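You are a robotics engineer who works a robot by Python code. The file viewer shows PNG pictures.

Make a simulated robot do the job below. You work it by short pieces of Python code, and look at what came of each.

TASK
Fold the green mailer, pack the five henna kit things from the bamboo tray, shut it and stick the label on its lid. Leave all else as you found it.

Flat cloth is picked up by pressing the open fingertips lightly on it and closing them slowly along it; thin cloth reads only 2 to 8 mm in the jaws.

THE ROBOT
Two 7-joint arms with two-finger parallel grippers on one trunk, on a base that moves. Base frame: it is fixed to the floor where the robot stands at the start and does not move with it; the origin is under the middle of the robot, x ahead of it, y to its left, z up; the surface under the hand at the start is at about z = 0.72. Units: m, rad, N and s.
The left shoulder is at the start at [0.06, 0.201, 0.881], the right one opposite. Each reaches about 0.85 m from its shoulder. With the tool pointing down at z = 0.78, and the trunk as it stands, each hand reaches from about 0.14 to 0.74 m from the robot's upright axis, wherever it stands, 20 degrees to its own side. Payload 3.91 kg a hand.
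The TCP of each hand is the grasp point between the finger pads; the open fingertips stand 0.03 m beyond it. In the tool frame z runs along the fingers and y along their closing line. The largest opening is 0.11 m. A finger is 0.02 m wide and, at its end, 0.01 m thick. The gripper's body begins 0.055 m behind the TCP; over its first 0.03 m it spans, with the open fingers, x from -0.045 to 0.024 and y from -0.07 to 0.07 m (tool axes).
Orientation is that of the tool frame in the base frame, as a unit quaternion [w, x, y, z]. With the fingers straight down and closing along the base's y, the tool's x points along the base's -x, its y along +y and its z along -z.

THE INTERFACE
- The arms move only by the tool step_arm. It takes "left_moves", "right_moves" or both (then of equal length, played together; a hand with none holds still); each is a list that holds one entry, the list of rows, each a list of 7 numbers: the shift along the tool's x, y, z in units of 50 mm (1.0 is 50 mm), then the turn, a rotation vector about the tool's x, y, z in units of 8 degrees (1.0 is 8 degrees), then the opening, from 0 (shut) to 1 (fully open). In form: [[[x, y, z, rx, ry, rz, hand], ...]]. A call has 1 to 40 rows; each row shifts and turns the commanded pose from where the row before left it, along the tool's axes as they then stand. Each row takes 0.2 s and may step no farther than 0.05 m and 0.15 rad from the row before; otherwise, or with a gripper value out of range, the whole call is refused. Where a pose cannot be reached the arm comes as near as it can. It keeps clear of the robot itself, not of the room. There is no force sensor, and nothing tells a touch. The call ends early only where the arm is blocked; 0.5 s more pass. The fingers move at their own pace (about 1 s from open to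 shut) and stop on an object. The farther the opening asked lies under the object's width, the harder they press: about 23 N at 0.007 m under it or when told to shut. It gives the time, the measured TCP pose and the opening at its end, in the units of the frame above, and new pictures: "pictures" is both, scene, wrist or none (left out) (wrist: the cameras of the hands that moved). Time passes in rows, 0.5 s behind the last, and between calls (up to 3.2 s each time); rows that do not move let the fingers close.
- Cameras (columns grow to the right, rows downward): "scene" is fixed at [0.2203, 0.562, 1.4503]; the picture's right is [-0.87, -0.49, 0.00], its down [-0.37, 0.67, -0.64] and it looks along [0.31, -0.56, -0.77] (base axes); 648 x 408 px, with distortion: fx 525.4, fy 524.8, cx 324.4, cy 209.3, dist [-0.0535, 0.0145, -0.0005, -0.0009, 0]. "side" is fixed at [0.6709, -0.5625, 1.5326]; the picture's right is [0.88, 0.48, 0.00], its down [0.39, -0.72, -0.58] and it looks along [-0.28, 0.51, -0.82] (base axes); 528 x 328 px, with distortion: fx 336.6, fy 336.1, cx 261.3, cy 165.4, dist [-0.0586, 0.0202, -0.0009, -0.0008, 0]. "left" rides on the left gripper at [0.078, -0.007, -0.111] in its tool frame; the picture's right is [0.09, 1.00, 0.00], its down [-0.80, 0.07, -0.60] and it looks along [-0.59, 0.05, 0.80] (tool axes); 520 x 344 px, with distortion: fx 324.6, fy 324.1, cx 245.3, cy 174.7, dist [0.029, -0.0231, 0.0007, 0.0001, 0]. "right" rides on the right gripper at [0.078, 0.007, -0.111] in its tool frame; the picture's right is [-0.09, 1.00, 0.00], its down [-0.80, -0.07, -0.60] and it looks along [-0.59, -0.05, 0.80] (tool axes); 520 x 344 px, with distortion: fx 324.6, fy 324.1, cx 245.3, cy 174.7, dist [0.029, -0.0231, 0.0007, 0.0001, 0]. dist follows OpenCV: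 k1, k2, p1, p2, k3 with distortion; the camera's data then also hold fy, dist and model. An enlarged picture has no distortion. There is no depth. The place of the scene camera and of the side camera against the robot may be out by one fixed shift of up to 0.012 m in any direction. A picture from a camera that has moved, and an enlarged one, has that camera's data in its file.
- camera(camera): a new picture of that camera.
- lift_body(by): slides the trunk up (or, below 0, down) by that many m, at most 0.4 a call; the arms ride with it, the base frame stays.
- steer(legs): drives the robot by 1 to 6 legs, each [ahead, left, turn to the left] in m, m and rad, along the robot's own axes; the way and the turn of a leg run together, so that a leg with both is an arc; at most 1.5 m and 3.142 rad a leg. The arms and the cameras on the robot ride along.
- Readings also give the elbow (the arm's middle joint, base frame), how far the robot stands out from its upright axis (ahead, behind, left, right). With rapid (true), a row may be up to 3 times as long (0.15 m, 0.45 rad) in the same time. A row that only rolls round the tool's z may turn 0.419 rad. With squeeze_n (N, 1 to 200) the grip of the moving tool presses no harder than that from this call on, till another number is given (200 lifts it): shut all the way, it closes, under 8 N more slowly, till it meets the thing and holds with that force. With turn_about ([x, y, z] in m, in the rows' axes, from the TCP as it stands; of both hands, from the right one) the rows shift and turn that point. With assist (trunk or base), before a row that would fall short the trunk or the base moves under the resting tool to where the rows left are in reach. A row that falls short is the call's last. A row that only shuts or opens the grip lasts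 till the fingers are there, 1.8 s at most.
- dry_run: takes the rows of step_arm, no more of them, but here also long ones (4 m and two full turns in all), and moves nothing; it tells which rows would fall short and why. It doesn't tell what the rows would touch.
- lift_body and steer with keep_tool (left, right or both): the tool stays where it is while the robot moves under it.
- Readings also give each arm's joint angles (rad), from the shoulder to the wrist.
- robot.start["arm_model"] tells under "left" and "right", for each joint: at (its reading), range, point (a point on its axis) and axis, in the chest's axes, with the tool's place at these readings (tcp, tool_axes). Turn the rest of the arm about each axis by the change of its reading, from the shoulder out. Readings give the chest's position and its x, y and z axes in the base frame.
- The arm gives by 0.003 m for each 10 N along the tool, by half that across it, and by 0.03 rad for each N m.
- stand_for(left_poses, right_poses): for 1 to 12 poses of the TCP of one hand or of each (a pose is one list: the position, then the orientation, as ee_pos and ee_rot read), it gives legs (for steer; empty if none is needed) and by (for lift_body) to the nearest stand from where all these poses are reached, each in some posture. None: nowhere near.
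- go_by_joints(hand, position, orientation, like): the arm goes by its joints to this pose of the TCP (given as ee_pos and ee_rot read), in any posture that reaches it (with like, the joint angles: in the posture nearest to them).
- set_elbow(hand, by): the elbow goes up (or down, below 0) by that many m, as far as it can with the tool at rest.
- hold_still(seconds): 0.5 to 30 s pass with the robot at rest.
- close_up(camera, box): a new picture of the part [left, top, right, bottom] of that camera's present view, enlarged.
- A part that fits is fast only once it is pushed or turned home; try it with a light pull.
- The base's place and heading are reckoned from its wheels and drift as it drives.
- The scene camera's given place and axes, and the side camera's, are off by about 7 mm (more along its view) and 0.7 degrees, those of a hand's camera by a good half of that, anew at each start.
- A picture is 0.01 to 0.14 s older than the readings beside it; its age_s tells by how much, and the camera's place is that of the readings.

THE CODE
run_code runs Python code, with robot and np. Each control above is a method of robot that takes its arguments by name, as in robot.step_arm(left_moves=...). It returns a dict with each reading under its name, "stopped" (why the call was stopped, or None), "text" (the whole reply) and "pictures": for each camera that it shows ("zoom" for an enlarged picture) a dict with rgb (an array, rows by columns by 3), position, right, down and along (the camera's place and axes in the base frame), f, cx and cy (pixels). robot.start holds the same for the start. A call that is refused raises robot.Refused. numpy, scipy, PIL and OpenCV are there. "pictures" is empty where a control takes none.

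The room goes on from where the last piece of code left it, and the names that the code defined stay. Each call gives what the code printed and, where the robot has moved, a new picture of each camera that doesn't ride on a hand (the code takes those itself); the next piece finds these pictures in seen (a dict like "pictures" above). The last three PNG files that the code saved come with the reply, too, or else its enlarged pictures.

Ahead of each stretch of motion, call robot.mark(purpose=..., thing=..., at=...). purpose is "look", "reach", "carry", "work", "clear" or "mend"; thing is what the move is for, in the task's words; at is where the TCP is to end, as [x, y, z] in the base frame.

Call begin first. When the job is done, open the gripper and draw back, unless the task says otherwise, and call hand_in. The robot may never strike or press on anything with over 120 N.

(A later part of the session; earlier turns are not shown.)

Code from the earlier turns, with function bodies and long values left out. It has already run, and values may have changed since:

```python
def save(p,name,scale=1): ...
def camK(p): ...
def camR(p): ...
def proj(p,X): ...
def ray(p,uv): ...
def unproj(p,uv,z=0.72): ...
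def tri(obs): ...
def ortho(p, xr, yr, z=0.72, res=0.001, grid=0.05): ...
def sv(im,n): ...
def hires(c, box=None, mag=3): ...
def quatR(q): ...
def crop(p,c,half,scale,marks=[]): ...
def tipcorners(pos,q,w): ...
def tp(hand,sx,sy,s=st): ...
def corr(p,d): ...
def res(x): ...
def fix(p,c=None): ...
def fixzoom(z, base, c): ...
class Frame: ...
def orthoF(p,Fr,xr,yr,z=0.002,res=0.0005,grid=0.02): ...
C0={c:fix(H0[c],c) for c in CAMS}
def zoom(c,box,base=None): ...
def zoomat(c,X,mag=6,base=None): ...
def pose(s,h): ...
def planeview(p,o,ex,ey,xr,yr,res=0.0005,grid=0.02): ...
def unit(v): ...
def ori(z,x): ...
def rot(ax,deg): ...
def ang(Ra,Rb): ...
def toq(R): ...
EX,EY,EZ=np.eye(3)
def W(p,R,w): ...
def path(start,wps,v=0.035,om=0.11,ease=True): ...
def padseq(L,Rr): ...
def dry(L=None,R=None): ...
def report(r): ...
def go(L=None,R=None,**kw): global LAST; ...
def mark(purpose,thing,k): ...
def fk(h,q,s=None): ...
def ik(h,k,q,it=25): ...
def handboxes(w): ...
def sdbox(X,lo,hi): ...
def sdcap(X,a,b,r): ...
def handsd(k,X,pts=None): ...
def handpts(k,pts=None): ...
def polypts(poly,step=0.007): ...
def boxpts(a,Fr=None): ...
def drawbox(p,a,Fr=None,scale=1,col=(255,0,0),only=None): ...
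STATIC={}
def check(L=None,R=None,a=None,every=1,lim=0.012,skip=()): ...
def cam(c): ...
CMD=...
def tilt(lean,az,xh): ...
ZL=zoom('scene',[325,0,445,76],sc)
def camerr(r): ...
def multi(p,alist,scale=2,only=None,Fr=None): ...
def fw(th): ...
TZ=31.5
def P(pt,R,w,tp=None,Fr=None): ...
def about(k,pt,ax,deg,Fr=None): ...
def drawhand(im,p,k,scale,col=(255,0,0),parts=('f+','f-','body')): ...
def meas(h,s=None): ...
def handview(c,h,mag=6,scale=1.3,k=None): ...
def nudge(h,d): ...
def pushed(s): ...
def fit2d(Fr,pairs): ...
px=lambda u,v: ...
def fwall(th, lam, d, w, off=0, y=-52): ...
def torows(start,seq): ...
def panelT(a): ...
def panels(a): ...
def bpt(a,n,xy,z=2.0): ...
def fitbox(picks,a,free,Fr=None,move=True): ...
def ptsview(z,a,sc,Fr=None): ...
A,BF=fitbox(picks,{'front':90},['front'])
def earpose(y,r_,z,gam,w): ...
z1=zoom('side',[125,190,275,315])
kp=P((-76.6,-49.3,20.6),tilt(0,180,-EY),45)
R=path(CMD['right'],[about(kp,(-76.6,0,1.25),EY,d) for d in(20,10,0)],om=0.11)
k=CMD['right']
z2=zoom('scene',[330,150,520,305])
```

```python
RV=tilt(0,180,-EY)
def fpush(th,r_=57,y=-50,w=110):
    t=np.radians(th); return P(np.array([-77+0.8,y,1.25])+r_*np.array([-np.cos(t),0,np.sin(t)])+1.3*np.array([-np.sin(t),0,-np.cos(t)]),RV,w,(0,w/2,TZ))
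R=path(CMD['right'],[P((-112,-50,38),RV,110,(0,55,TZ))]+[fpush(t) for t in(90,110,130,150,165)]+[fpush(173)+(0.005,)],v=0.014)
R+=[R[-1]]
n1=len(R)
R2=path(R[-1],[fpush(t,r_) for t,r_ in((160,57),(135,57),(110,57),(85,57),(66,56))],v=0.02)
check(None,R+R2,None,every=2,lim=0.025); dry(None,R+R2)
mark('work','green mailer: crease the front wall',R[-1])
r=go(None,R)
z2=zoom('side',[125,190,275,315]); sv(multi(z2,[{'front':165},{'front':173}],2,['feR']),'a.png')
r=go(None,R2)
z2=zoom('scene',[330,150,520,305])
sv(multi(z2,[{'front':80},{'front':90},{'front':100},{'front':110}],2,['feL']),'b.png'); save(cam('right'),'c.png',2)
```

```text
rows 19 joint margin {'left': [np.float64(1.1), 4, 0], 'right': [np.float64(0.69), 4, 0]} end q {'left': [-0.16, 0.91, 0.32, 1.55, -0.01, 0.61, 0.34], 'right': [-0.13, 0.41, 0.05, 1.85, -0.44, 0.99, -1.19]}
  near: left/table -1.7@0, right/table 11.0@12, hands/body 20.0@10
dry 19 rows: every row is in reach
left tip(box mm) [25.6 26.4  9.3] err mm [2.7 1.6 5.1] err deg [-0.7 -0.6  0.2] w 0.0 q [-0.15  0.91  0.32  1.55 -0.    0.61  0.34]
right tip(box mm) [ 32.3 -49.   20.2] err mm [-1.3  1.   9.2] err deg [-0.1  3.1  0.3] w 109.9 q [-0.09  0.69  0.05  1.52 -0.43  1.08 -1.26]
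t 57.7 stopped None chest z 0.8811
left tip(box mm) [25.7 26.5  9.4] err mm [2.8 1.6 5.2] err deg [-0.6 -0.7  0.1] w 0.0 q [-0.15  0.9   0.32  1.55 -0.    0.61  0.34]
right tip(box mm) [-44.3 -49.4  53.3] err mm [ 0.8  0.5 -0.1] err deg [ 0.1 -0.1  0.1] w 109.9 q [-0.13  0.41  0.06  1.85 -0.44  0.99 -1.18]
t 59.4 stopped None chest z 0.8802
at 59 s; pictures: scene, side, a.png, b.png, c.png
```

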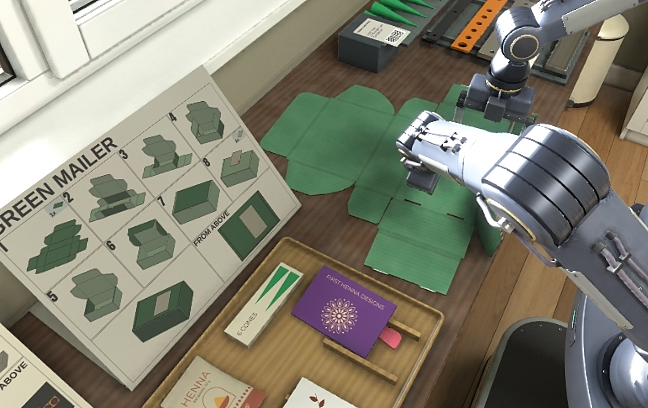

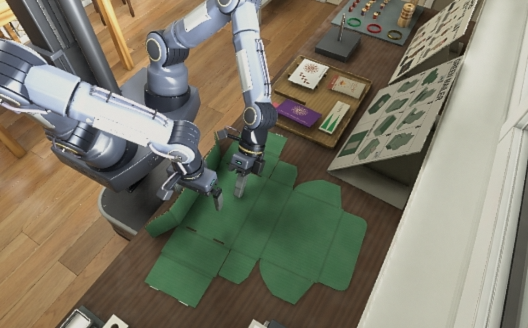

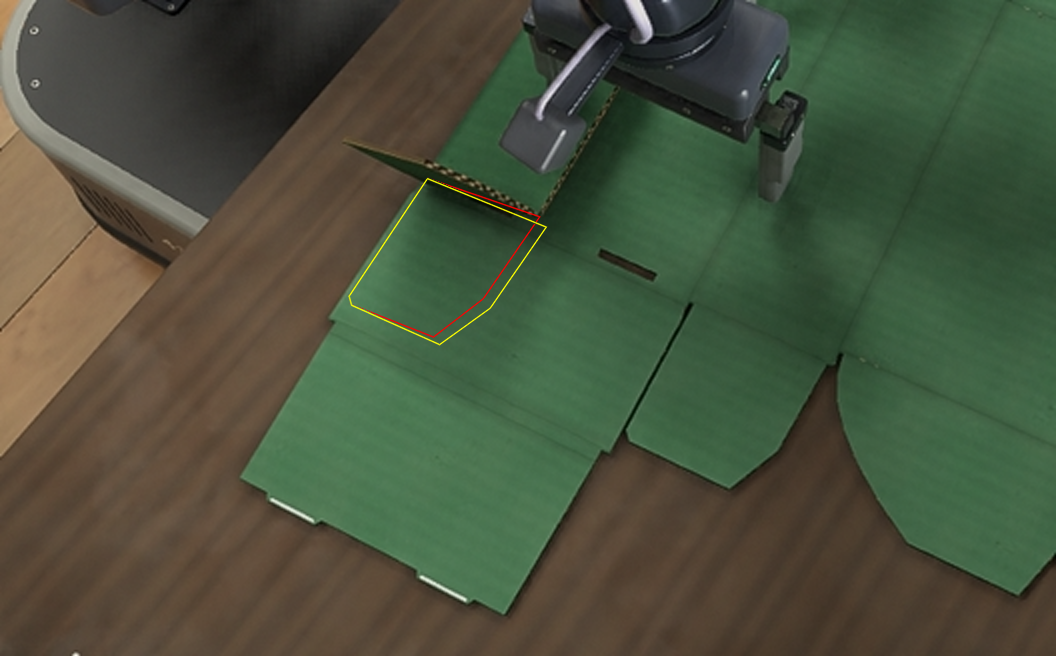

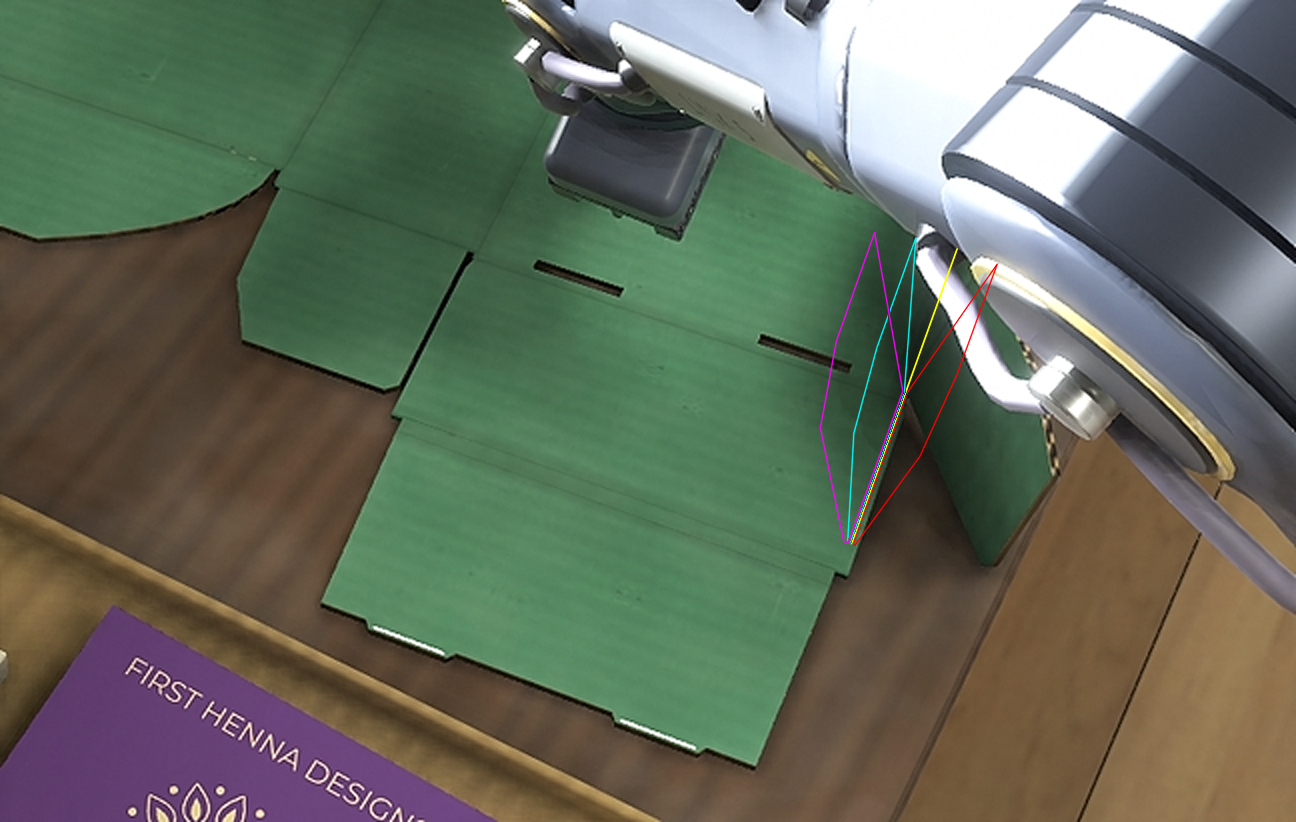

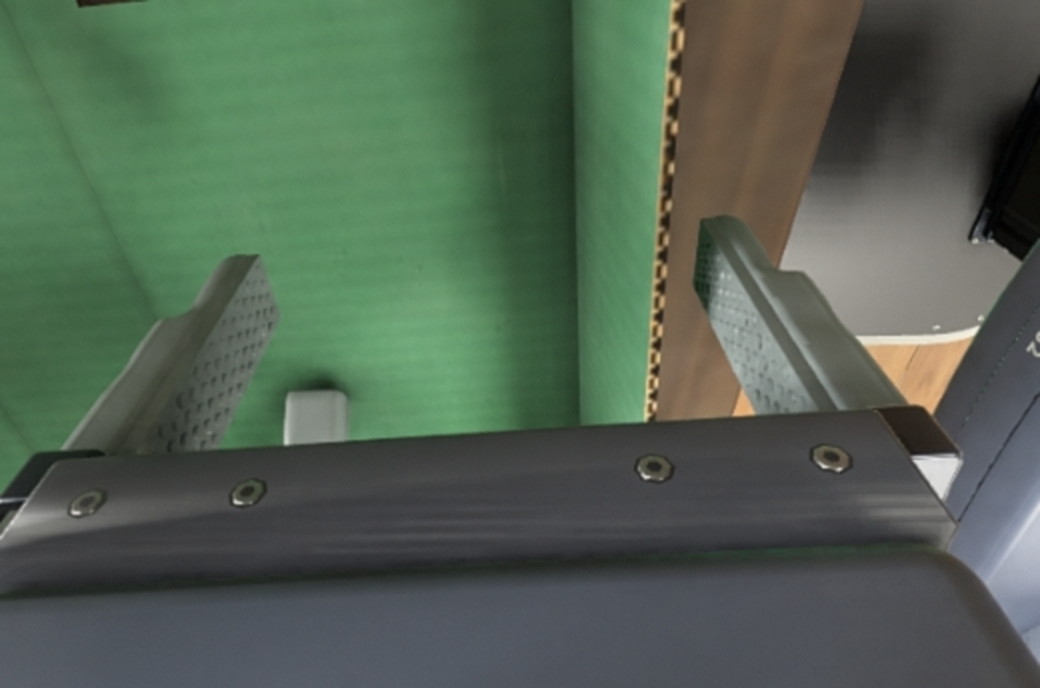

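```python
z1=zoom('side',[125,190,275,315]); save(z1,'a.png',2.5)
z2=zoom('scene',[370,150,540,290]); save(z2,'b.png',2)
z3=zoom('side',[160,120,270,200]); save(z3,'c.png',2.5)
```

```text
at 59 s; pictures: a.png, b.png, c.png
```

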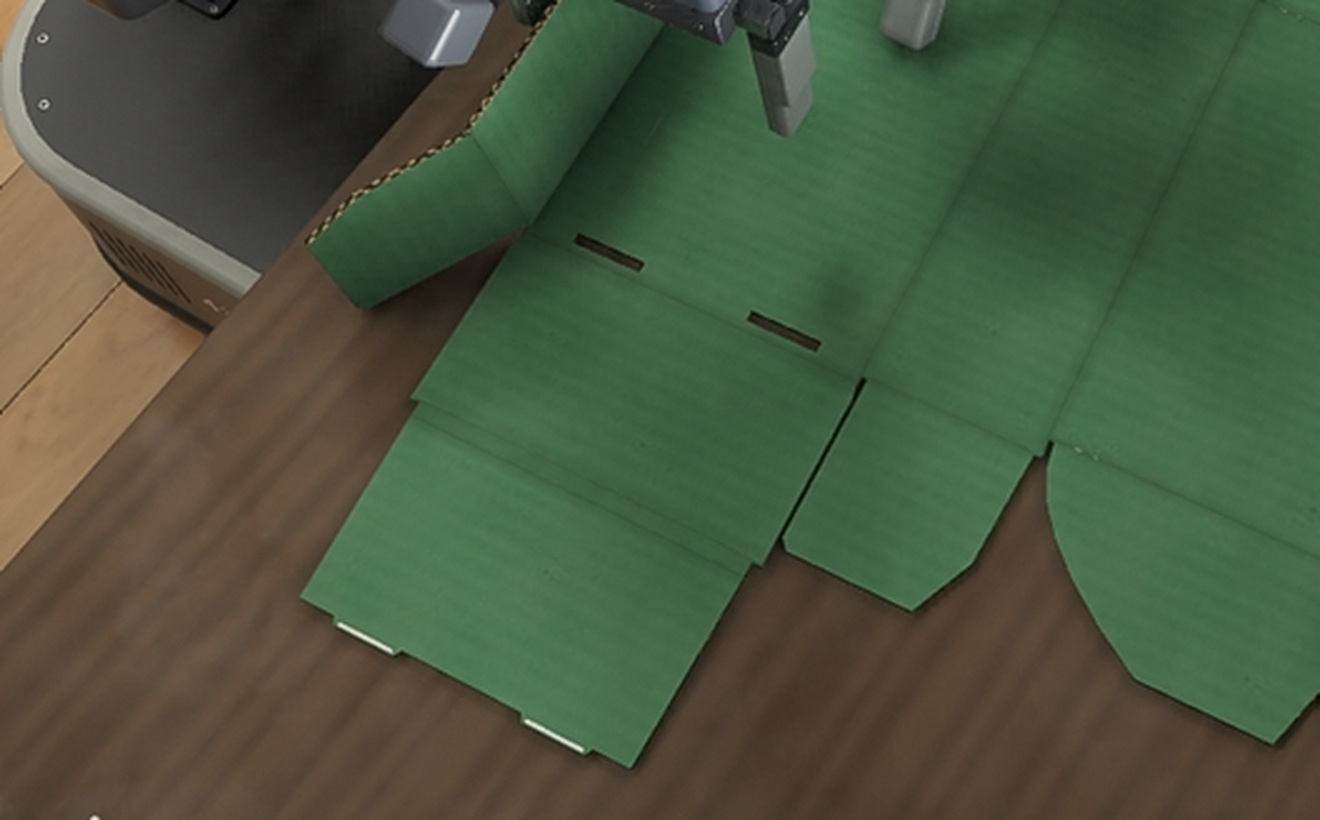

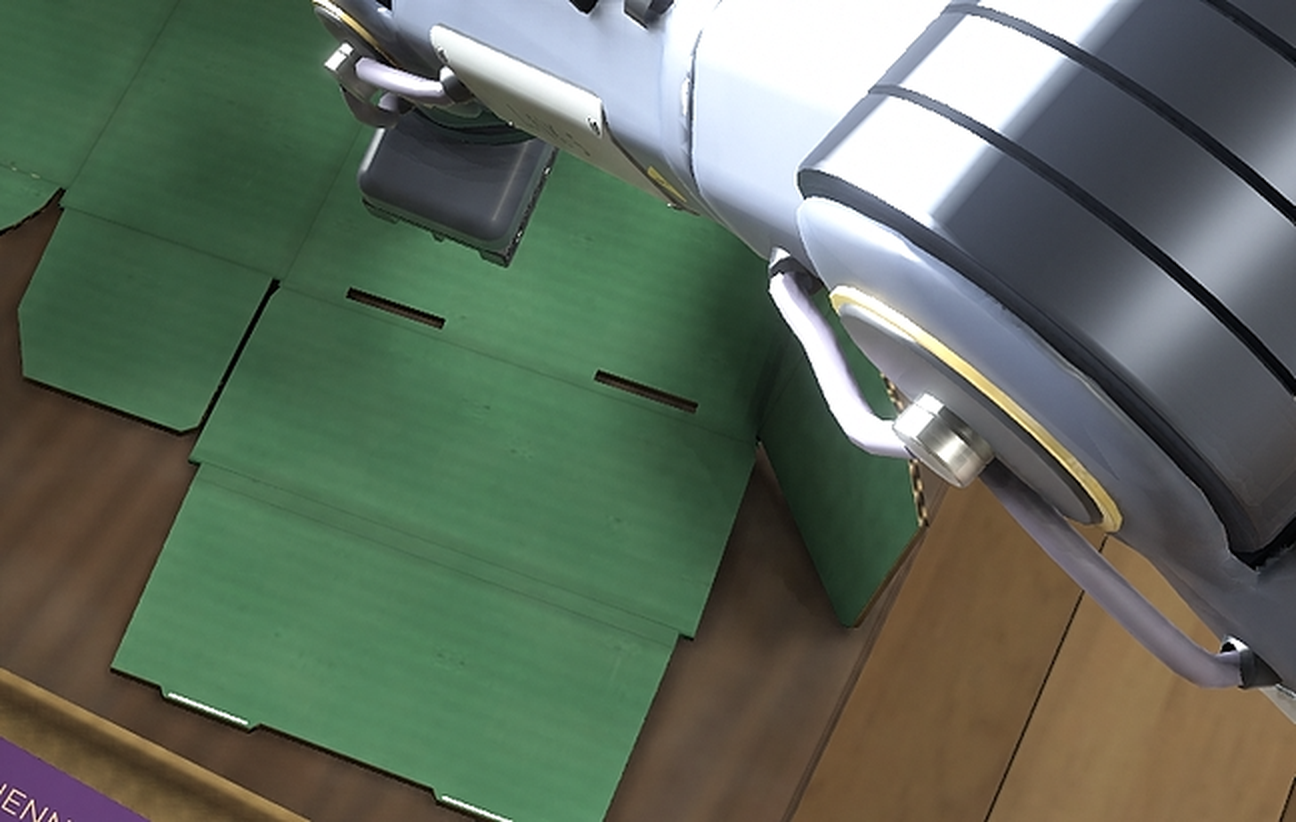

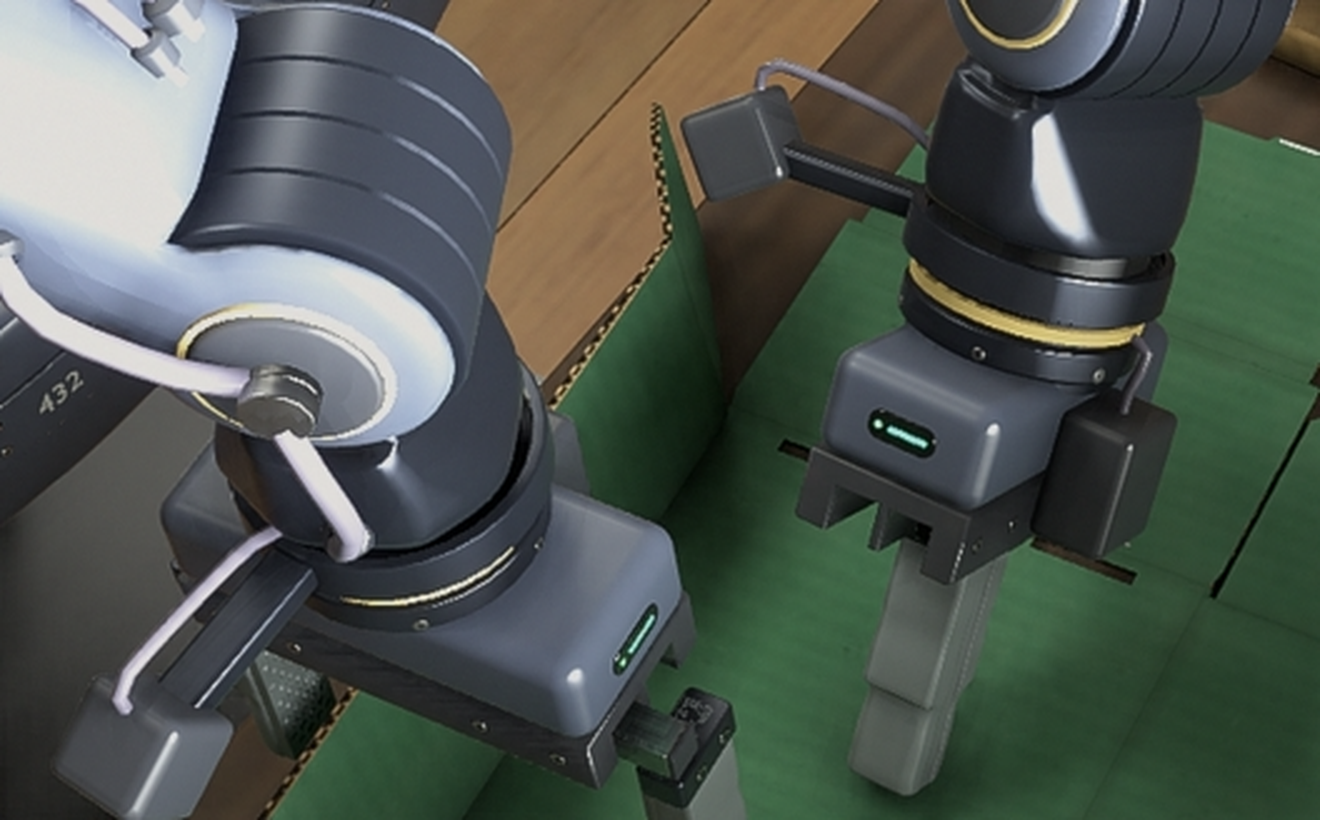

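```python
picks=[(z1,2.5,'inR',(-71.2,-281),(301,596)),(z1,2.5,'inR',(71.2,-281),(632,766)),(z1,2.5,'beR',(137.3,-190.4),(913,609)),(z1,2.5,'dustR',(275.6,-178.3),(1273,743)),(z1,2.5,'base',(-41,-114.2),(610,252)),(z1,2.5,'base',(41,-114.2),(785,331)),
(z1,2.5,'feR',(-137.3,-190.4),(309,243)),(z1,2.5,'feR',(-150.3,-165),(355,198)),(z1,2.5,'front',(-154.5,-117.5),(474,132)),(z2,2,'inL',(71.2,281),(111,666)),(z2,2,'base',(41,114.2),(396,308)),(z2,2,'base',(-41,114.2),(646,391)),
(z2,2,'feL',(-137.3,190.4),(920,525)),(z3,2.5,'feL',(-137.3,190.4),(657,103)),(z3,2.5,'front',(-154.5,117.5),(670,243))]
A,BF=fitbox(picks,{'front':80,'feL':-30,'feR':-30},['front','feL','feR'])
```

```text
shift [ 1.1 -0.6  0.4] Frame(0.3554,-0.2038,4.12) {'front': 83.3, 'feL': -36.0, 'feR': -35.4} res mm [ 0.2  0.8 -0.1  0.8  0.2  0.6  0.4  0.4 -0.6 -0.1 -0.1 -0.  -0.7  0.6  1.  -1.  -1.1 -0.9  0.6  0.2 -0.5 -0.  -0.4 -0.   0.3 -0.9  0.1 -1.5  0.8 -1.7]
at 59 s; pictures: none, as the robot has not moved
```

```python
def earsweep(side,wall,phi,w,rho=50,r_=22,xh=None,nshift=0):
    # front ear; side +1 left, -1 right; the inner finger pushes the ear to angle phi
    t=np.radians(wall); n=np.array([np.sin(t),0,np.cos(t)]); u=np.array([-np.cos(t),0,np.sin(t)]); f=np.radians(phi); Y=EY*side
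    e=Y*np.cos(f)+n*np.sin(f); o=-n*np.cos(f)+Y*np.sin(f)
    c=np.array([-77+0.8,117*side,1.25])+u*r_+rho*e+o*(1.25+abs(o@n)*7.5+abs(o@Y)*10)
    return P(c-n*(7.5+w/2-nshift),ori(-u,Y if xh is None else xh),w)
def wallpinch(y,wall,w,r_=20,xh=-EY,dn=0):
    t=np.radians(wall); n=np.array([np.sin(t),0,np.cos(t)]); u=np.array([-np.cos(t),0,np.sin(t)])
    return P(np.array([-77+0.6,y,1.25])+u*r_+n*dn,ori(-u,xh),w)
k0=earsweep(-1,84,-55,30); up=lambda k,d:(k[0]+[0,0,d/1000],k[1],k[2])
kc=CMD['right']
R=path(kc,[(kc[0]+[-0.012,-0.005,0.038],kc[1],0.1),up(k0,68),k0+(0.022,)]+[earsweep(-1,84,f,w)+(0.016,) for f,w in((-25,36),(10,50),(45,64),(80,64),(105,64),(125,64))]+[wallpinch(-63,84,64,22,dn=2)+(0.01,)],v=0.03)
check(None,R[:9],A,lim=0.008); check(None,R,None,every=2,lim=0.02); t=dry(None,R)
print([np.round(BF.l(k[0]+k[1]@[0,0,.0315])*1000).tolist() for k in R])
```

```text
rows 9 joint margin {'left': [np.float64(1.11), 4, 0], 'right': [np.float64(0.38), 4, 8]} end q {'left': [-0.16, 0.92, 0.32, 1.54, -0.01, 0.62, 0.34], 'right': [0.08, 0.12, -0.08, 2.27, -0.52, 0.66, -1.4]}
  near: left/f+/base -1.8@0, left/table -1.7@0, left/f-/base 2.9@0
rows 22 joint margin {'left': [np.float64(1.11), 4, 0], 'right': [np.float64(0.38), 4, 8]} end q {'left': [-0.16, 0.92, 0.32, 1.54, -0.01, 0.62, 0.34], 'right': [-0.14, 0.33, -0.02, 2.07, -0.52, 0.74, -1.15]}
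  near: left/table -1.7@0, right/table 14.5@8
dry 22 rows: every row is in reach
[[-54.0, -51.0, 84.0], [-69.0, -60.0, 90.0], [-96.0, -82.0, 89.0], [-124.0, -109.0, 88.0], [-145.0, -130.0, 85.0], [-149.0, -134.0, 80.0], [-149.0, -134.0, 56.0], [-149.0, -134.0, 27.0], [-149.0, -135.0, 16.0], [-142.0, -150.0, 16.0], [-130.0, -161.0, 18.0], [-115.0, -168.0, 19.0], [-100.0, -166.0, 21.0], [-87.0, -158.0, 22.0], [-75.0, -147.0, 23.0], [-69.0, -133.0, 24.0], [-67.0, -117.0, 24.0], [-69.0, -102.0, 24.0], [-71.0, -89.0, 24.0], [-74.0, -77.0, 24.0], [-76.0, -67.0, 23.0], [-77.0, -63.0, 23.0]]
at 59 s; pictures: scene, side
```

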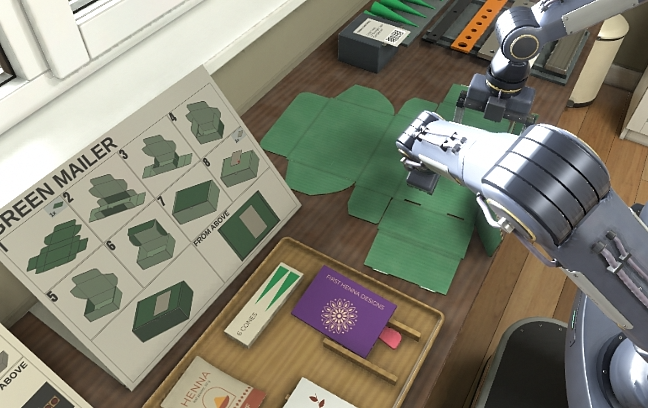

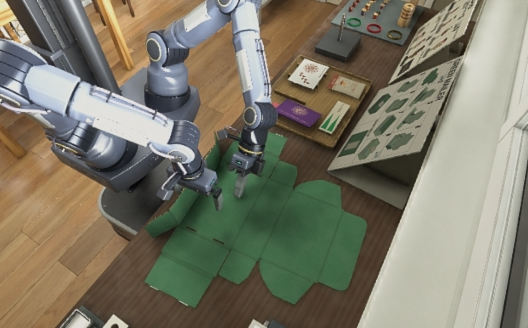

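```python
R=path(kc,[(kc[0]+[-0.012,-0.005,0.040],kc[1],0.085),up(k0,70),k0+(0.02,)]+[earsweep(-1,84,f,w)+(0.016,) for f,w in((-25,36),(10,50),(45,64),(80,64),(105,64),(125,64))]+[wallpinch(-63,84,64,22,dn=2)+(0.01,)],v=0.03)
mark('work','green mailer: right front ear',R[-1])
r=go(None,R,pictures='wrist')
save(cam('right'),'a.png',2); z=zoomat('side',BF.w([-0.06,-0.1,0.03]),4); sv(drawbox(z,{'front':83,'feR':142},scale=2,only=['front','feR','outR']),'b.png')
```

```text
left tip(box mm) [24.7 26.9  9.4] err mm [2.7 1.5 5.2] err deg [-0.6 -0.6  0. ] w 0.0 q [-0.15  0.9   0.32  1.55 -0.    0.61  0.34]
right tip(box mm) [-75.7 -62.4  25.1] err mm [1.3 0.6 0.3] err deg [-0.   0.3  0.1] w 63.7 q [-0.14  0.34 -0.02  2.07 -0.52  0.74 -1.14]
t 64.8 stopped None chest z 0.8802
at 65 s; pictures: scene, side, a.png, b.png
```

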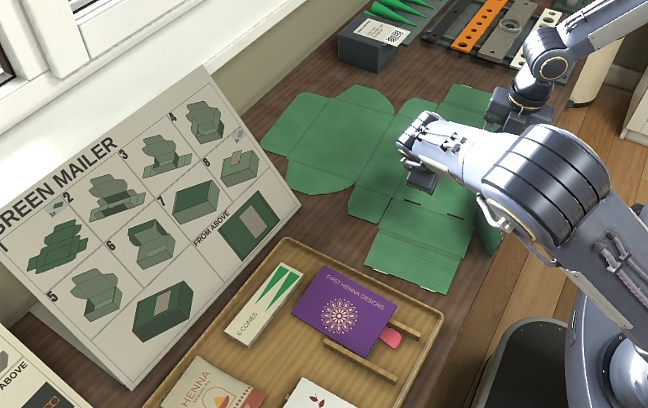

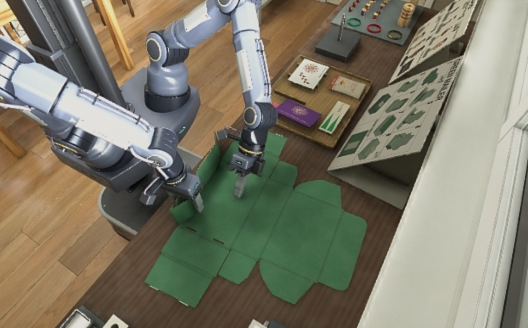

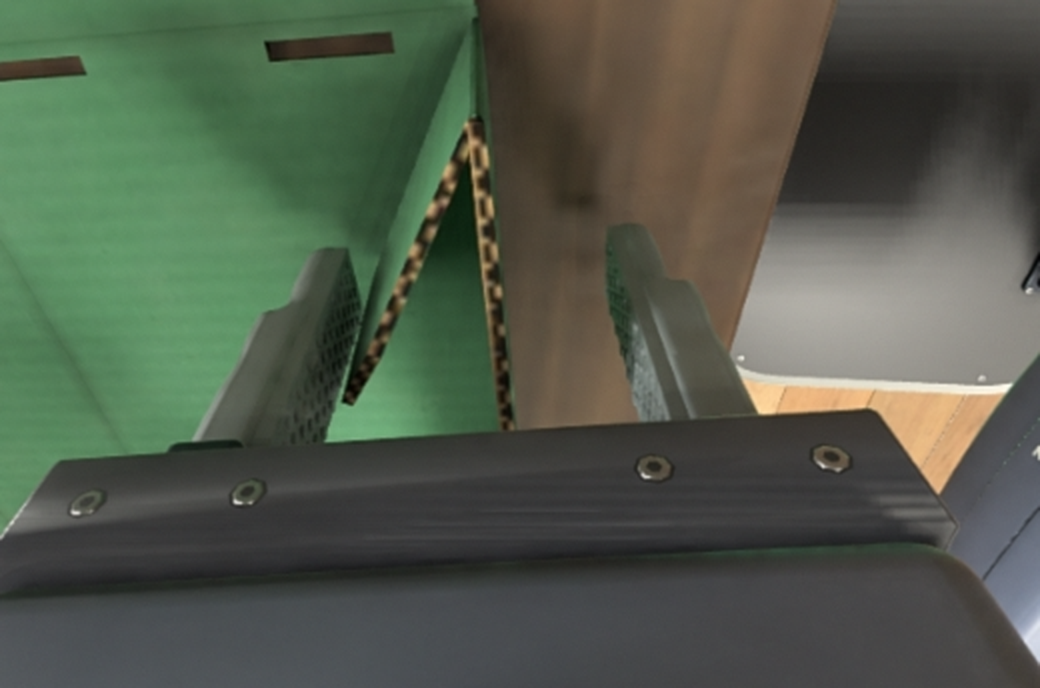

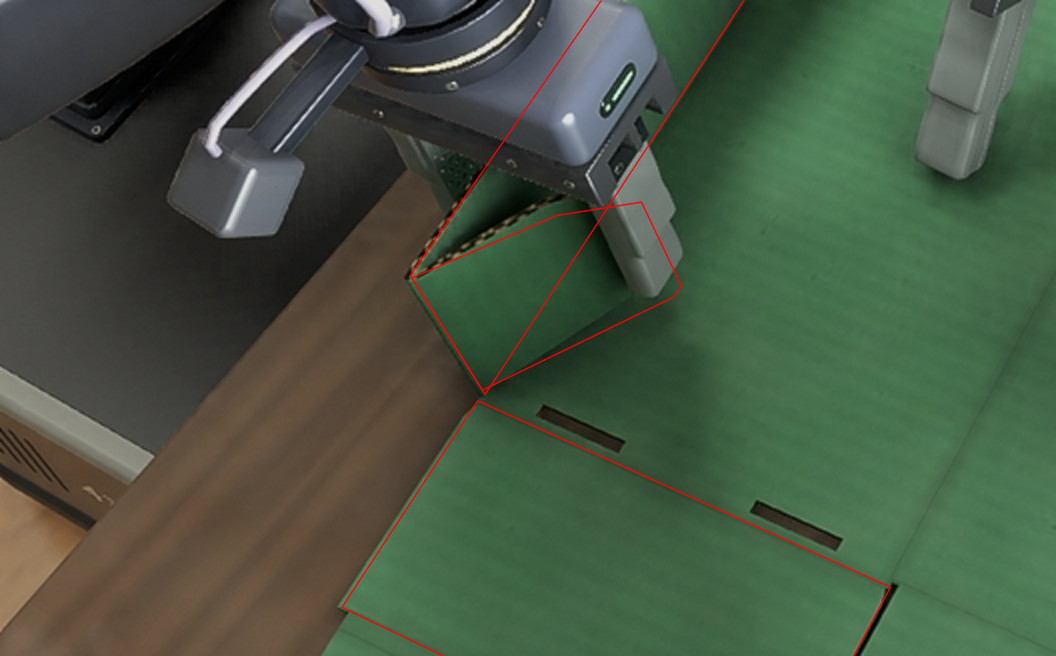

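```python
k=wallpinch(-63,84,0,22,dn=1)
mark('work','green mailer: right front ear',k)
r=go(None,[(k[0],k[1],0.064),k],squeeze_n=9,pictures='wrist')
save(cam('right'),'a.png',2)
```

```text
left tip(box mm) [24.2 26.8  9.3] err mm [2.3 1.5 5.1] err deg [-0.6 -0.5 -0.1] w 0.0 q [-0.15  0.9   0.32  1.55 -0.    0.61  0.34]
right tip(box mm) [-78.2 -63.4  24. ] err mm [-0.3 -0.3 -0.8] err deg [-0.1  0.1 -0.3] w 11.8 q [-0.14  0.33 -0.02  2.08 -0.53  0.74 -1.13]
t 68.4 stopped None chest z 0.8802
at 68 s; pictures: scene, side, a.png
```

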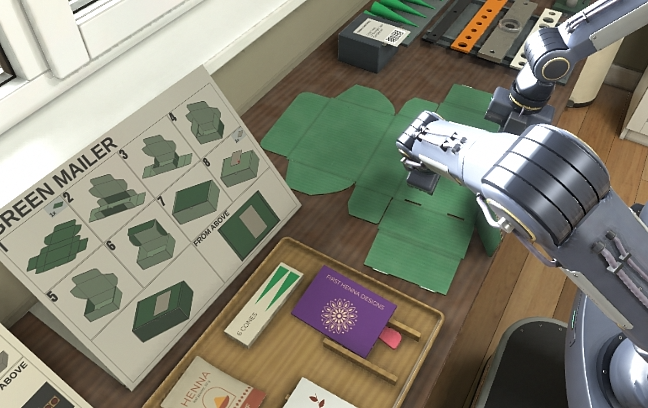

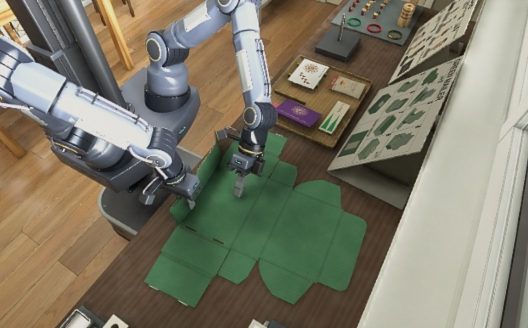

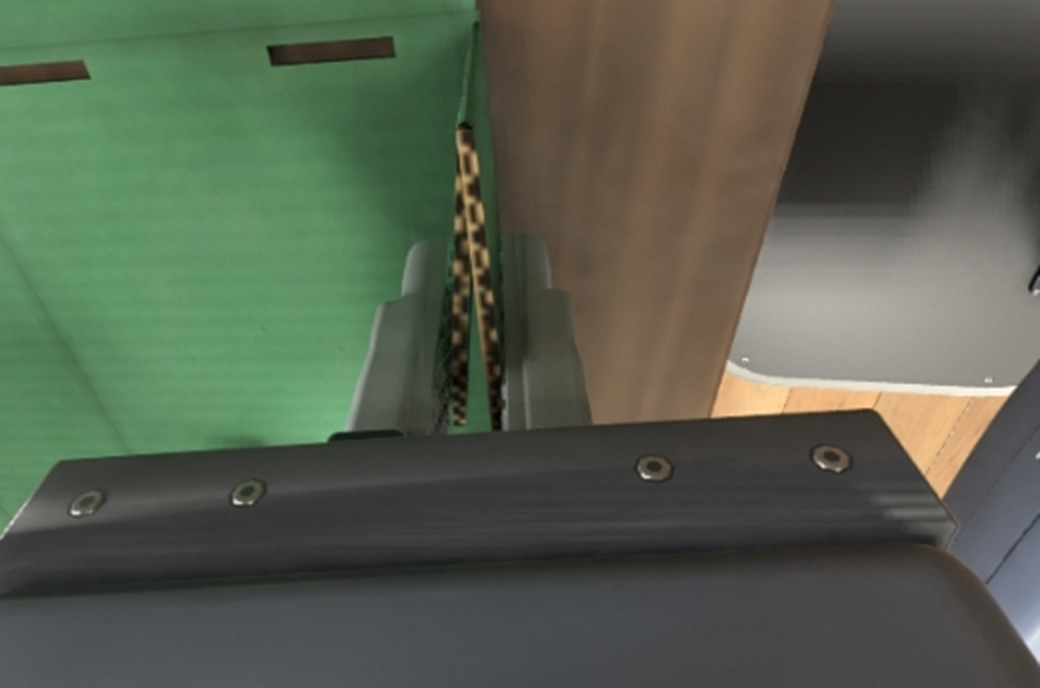

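```python
def wallpinch2(y,wall,w,lean,r_=20,side=-1):
    k=wallpinch(y,wall,w,r_,xh=EY*side); t=np.radians(wall); n=np.array([np.sin(t),0,np.cos(t)]); u=np.array([-np.cos(t),0,np.sin(t)])
    return about(k,np.array([-76.4,y,1.25])+u*r_,n,-side*lean)
kc=CMD['right']
k1=wallpinch2(-14,84,30,20,21)
R=[(kc[0],kc[1],0.03)]*2+path((kc[0],kc[1],0.03),[k1],v=0.012,om=0.08)
check(None,R,None,every=2,lim=0.03)
mark('reach','green mailer: front wall',k1)
r=go(None,R,squeeze_n=200,pictures='wrist')
save(cam('right'),'a.png',2); z1=zoom('side',[125,170,275,295]); sv(multi(z1,[{'front':83,'feR':f} for f in(50,70,90)],2.5,['feR']),'b.png')
```

```text
rows 7 joint margin {'left': [np.float64(1.11), 4, 0], 'right': [np.float64(0.58), 4, 6]} end q {'left': [-0.16, 0.92, 0.32, 1.54, -0.01, 0.62, 0.34], 'right': [0.14, 0.34, 0.17, 2.08, -0.08, 0.65, -1.58]}
  near: left/table -1.7@0, right/table 17.5@6
left tip(box mm) [24.2 26.8  9.3] err mm [2.3 1.5 5.1] err deg [-0.6 -0.5 -0.1] w 0.0 q [-0.15  0.9   0.32  1.55 -0.    0.61  0.34]
right tip(box mm) [-78.9 -14.4  24.3] err mm [-0.1  0.1  0.7] err deg [0.  0.2 0. ] w 29.7 q [ 0.13  0.34  0.17  2.08 -0.09  0.65 -1.57]
t 70.5 stopped None chest z 0.8802
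at 71 s; pictures: scene, side, a.png, b.png
```

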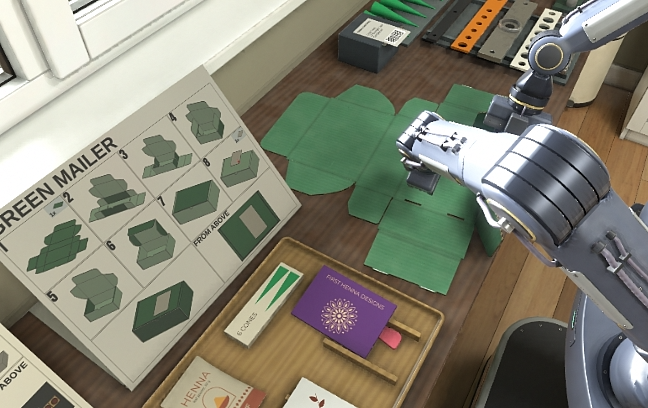

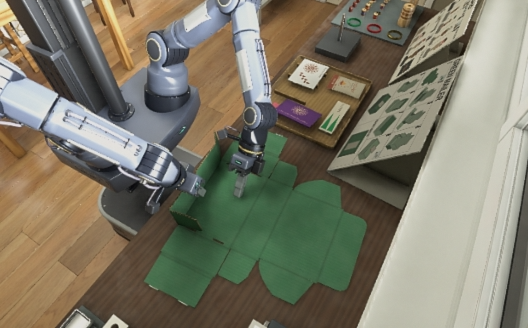

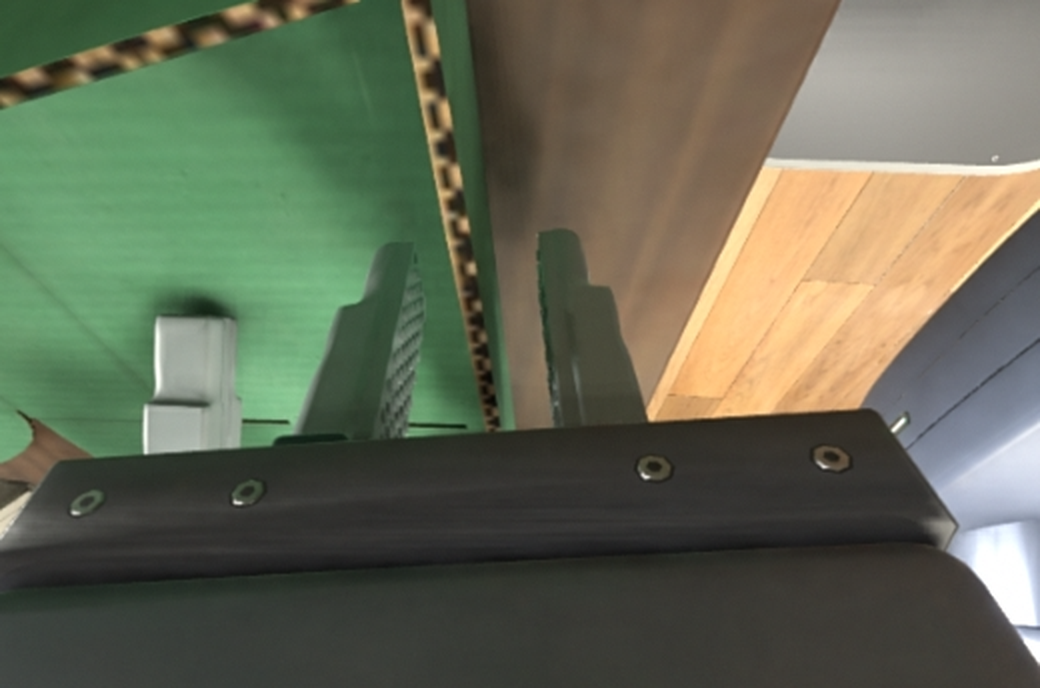

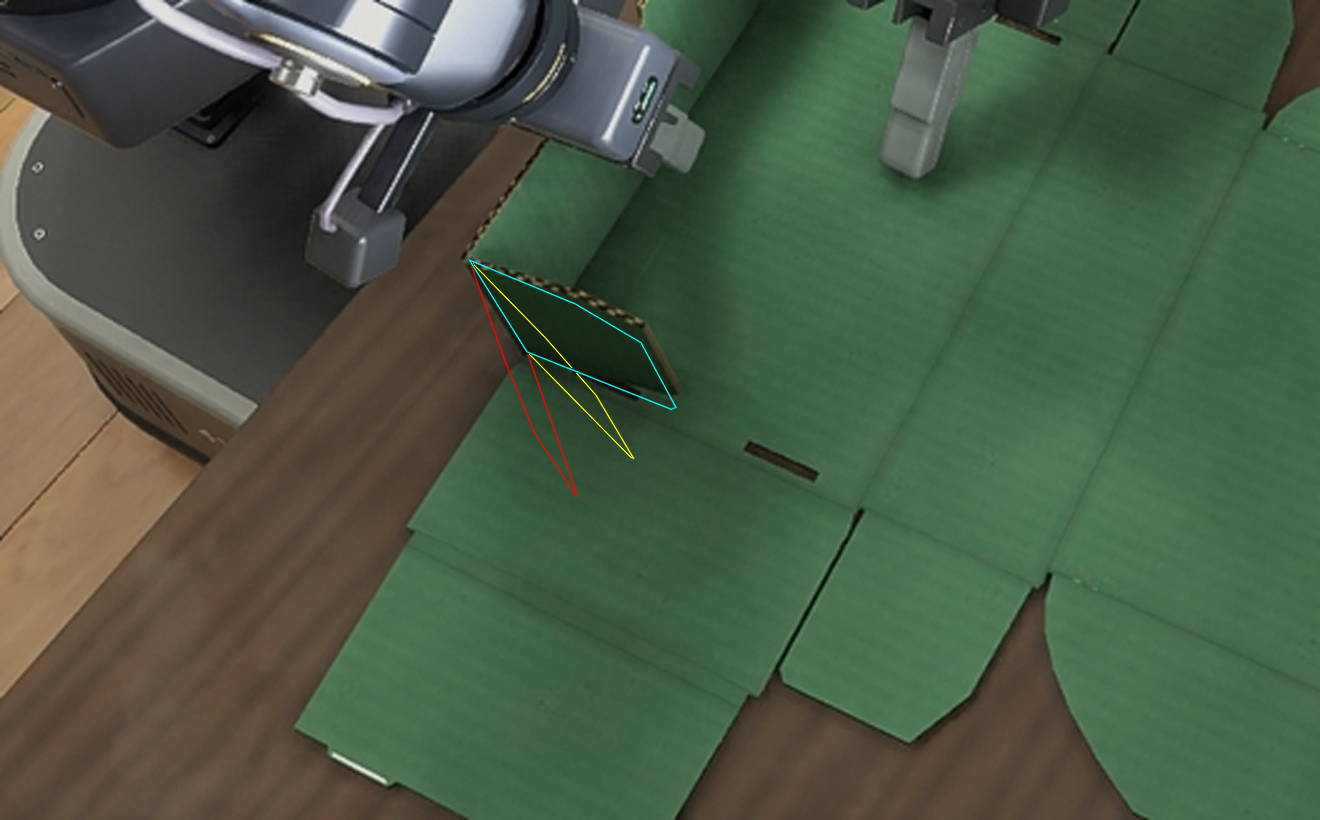

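```python
A={'front':83.5,'feR':96,'feL':-36}
k0=earsweep(1,84,-56,30); kc=CMD['left']
L=[kc]*2+path(kc,[P((24,50,45),tilt(30,90,rot(EZ,-15)@-EX),0),P((-40,115,100),tilt(15,120,rot(EZ,-60)@-EX),20),up(k0,72),k0+(0.02,)]+[earsweep(1,84,f,w)+(0.016,) for f,w in((-25,36),(10,50),(45,64),(80,64),(105,64),(125,64))]+[wallpinch(63,84,64,22,xh=EY,dn=2)+(0.01,)],v=0.035)
kr=CMD['right']; R=[(kr[0],kr[1],0.)]
i0=int(np.argmin([np.linalg.norm(k[0]-k0[0]) for k in L])); print(i0)
check(L[:i0+1],R,A,lim=0.012); check(L,R,None,every=2,lim=0.025); t=dry(L,R)
```

```text
20
rows 21 joint margin {'left': [np.float64(0.55), 4, 20], 'right': [np.float64(0.58), 4, 20]} end q {'left': [-0.47, 0.58, 0.36, 2.11, -0.73, 0.83, -0.13], 'right': [0.14, 0.35, 0.17, 2.08, -0.09, 0.65, -1.58]}
  near: left/f+/base -1.8@0, left/table -1.7@0, right/F+/front -1.3@0, right/f+/front -0.9@0, right/f-/front 0.8@0, right/F-/front 0.9@0, left/f-/base 2.9@0, left/F+/base 9.0@0
rows 34 joint margin {'left': [np.float64(0.53), 4, 22], 'right': [np.float64(0.58), 4, 33]} end q {'left': [-0.5, 0.79, 0.34, 1.73, -0.71, 0.98, -0.25], 'right': [0.14, 0.35, 0.17, 2.08, -0.09, 0.65, -1.58]}
  near: left/table -1.7@0, hands/pod 10.3@33, right/table 19.1@0
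dry 34 rows: every row is in reach
at 71 s; pictures: scene, side
```

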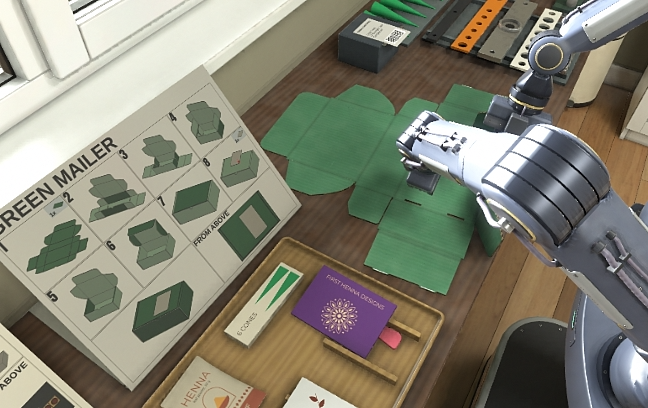

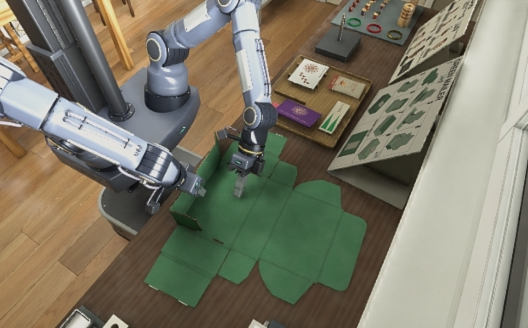

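```python
L=[kc]*2+path(kc,[P((24,50,45),tilt(30,90,rot(EZ,-15)@-EX),0),P((-40,115,100),tilt(15,120,rot(EZ,-60)@-EX),20),up(k0,72),k0+(0.02,)]+[earsweep(1,84,f,w)+(0.016,) for f,w in((-25,36),(10,50),(45,64),(80,64),(105,64),(125,64))]+[wallpinch(65,84,64,22,xh=EY,dn=3.5)+(0.01,)],v=0.035)
mark('work','green mailer: left front ear',L[-1])
r=go(L,R,pictures='wrist')
save(cam('left'),'a.png',2)
if not r['stopped']:
    k=CMD['left']; r=go([(k[0],k[1],0.010)]*2,None,pictures='wrist'); save(cam('left'),'b.png',2)
```

```text
left tip(box mm) [-75.2  64.7  23. ] err mm [ 0.2 -0.3 -2. ] err deg [0.  0.1 0.2] w 64.9 q [-0.49  0.78  0.34  1.74 -0.71  0.97 -0.25]
right tip(box mm) [-79.  -14.8  23.8] err mm [-0.1 -0.3  0.3] err deg [-0.1  0.3 -0. ] w 2.9 q [ 0.13  0.34  0.17  2.08 -0.09  0.65 -1.57]
t 79.0 stopped None chest z 0.8805
left tip(box mm) [-74.8  65.   23.2] err mm [ 0.5 -0.1 -1.8] err deg [ 0.3 -0.2  0.2] w 11.2 q [-0.5   0.78  0.34  1.74 -0.72  0.97 -0.24]
right tip(box mm) [-79.  -14.5  23.7] err mm [-0.2  0.   0.2] err deg [-0.   0.2  0.1] w 2.9 q [ 0.13  0.34  0.17  2.08 -0.09  0.65 -1.57]
t 80.4 stopped None chest z 0.8805
at 80 s; pictures: scene, side, a.png, b.png
```

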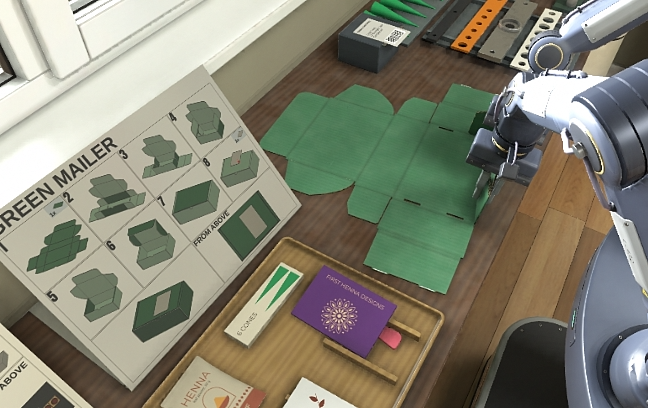

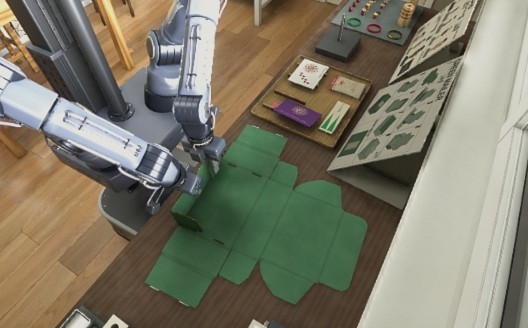

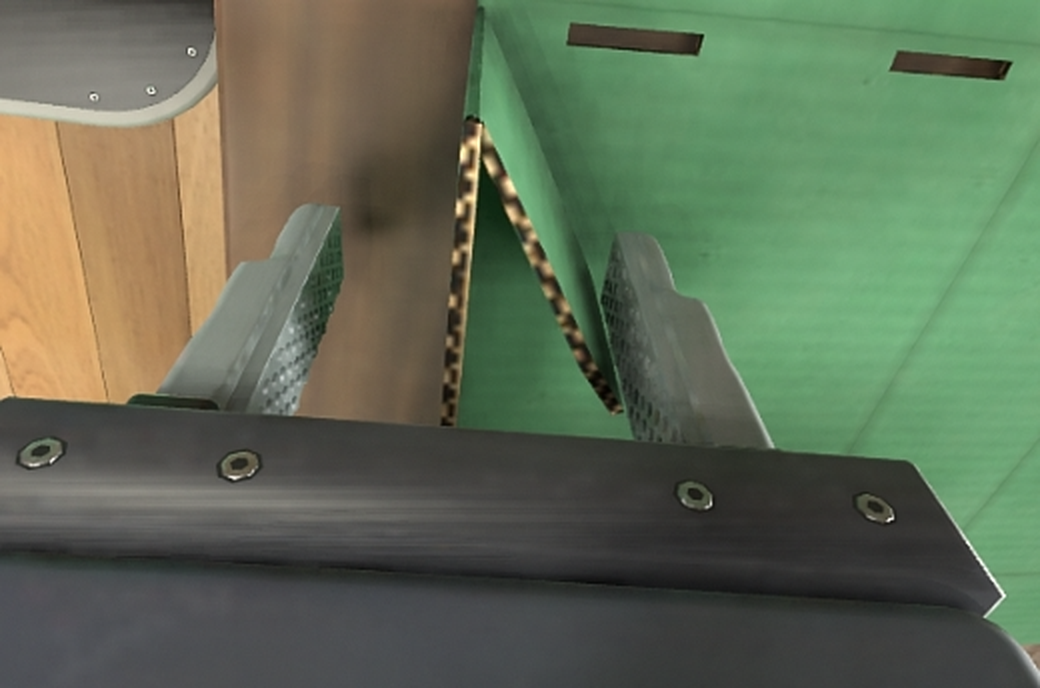

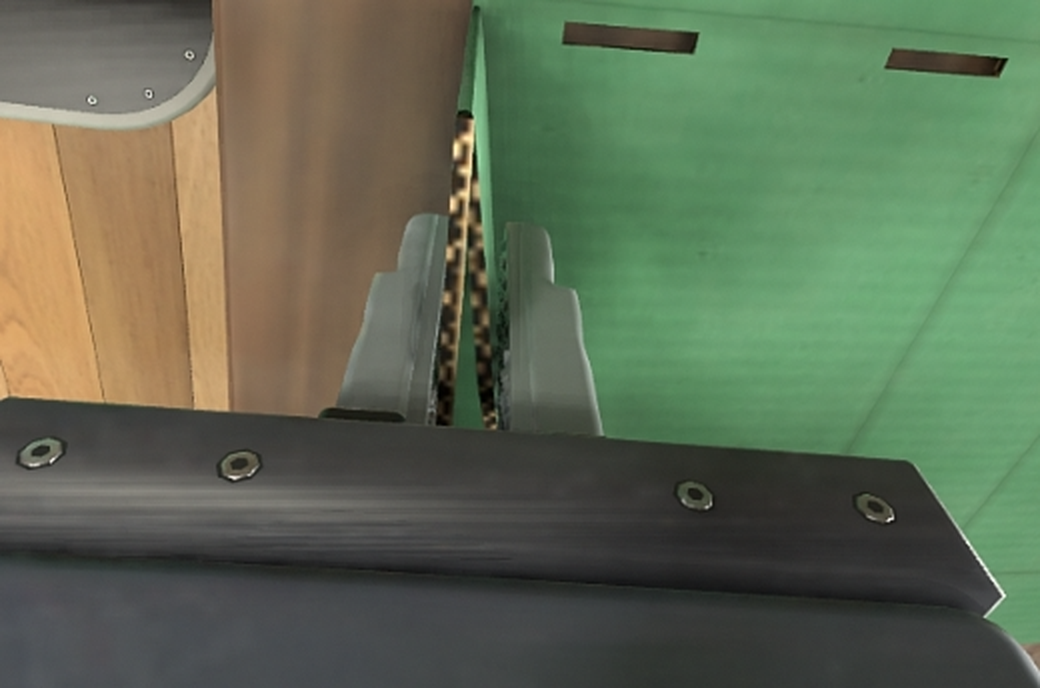

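```python
nudge('left',[0.3,0,-1.5])
STATIC['label']=polypts(np.array([[0.575,-0.50,0.80],[0.73,-0.50,0.80],[0.73,-0.62,0.80],[0.575,-0.62,0.80]]),0.015)
STATIC['disp']=polypts(np.array([[0.60,-0.50,0.72],[0.73,-0.50,0.72],[0.73,-0.50,0.80],[0.60,-0.50,0.80]]),0.015)
print(tri([(ZL,(769/2,506/2)),(C0['side'],(762,966))]),tri([(ZL,(590/2,515/2)),(C0['side'],(822,965))]))
def side_pad(side,x,y,z,lean,w,xh=-EX):
    # outer (lower) finger's pad edge at (x,y,z); tool leans outward
    Rm=tilt(lean,90*side,xh); sg=np.sign(Rm[:,1]@(EY*side)); return P((x,y,z),Rm,w,(0,sg*w/2,TZ))
kr=CMD['right']; kl=CMD['left']
R=[(kr[0],kr[1],0.03)]*2+path((kr[0],kr[1],0.03),[(kr[0]-kr[1][:,2]*0.075,kr[1],0.03),P((20,-140,135),tilt(30,-90,rot(EZ,-45)@-EY),50),side_pad(-1,112,-222,60,45,60),side_pad(-1,112,-212,14,45,60)+(0.02,)],v=0.036)
klg=(kl[0],kl[1],0.007); n=len(R); ra=np.r_[np.zeros(n-7),-8*np.array([.06,.2,.4,.6,.8,.94,1])]
L=[about(klg,(0,120,0),EX,a) for a in ra]
A={'front':83.5,'feR':96,'feL':171}
def rolled(a,d): return dict(a,roll=d,z=abs(120*np.sin(np.radians(d))),**({'outL':-d,'beL':a.get('beL',-d),'dustL':-d} if d<0 else {'outR':d,'beR':a.get('beR',d),'dustR':d}))
check(L,R,[rolled(A,a) for a in ra],lim=0.02,every=2,skip=('feL',)); t=dry(L,R)
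```

```text
(array([ 0.5843, -0.4464,  0.791 ]), [array([-1. ,  0.1]), array([-0.2, -0. ])]) (array([ 0.6184, -0.4264,  0.7893]), [array([-3.9, -0.1]), array([-2. , -0.3])])
rows 22 joint margin {'left': [np.float64(0.83), 4, 21], 'right': [np.float64(0.21), 6, 18]} end q {'left': [-0.4, 0.71, 0.38, 1.82, -0.69, 0.83, -0.29], 'right': [0.42, 1.05, 0.0, 0.65, 0.37, 1.67, -0.48]}
  near: left/F-/front -1.4@21, left/f-/front -1.1@21, left/f+/front 7.9@0, right/table 8.0@21, left/F+/front 8.1@0, hands/pod 12.3@0, right/F+/front 13.7@0, right/f+/front 14.0@0, right/f+/beR 15.4@21, right/f-/front 15.8@2, right/F-/front 15.9@0, right/body/front 16.6@0, right/body/inR 19.4@21
dry 22 rows: every row is in reach
at 80 s; pictures: scene, side
```

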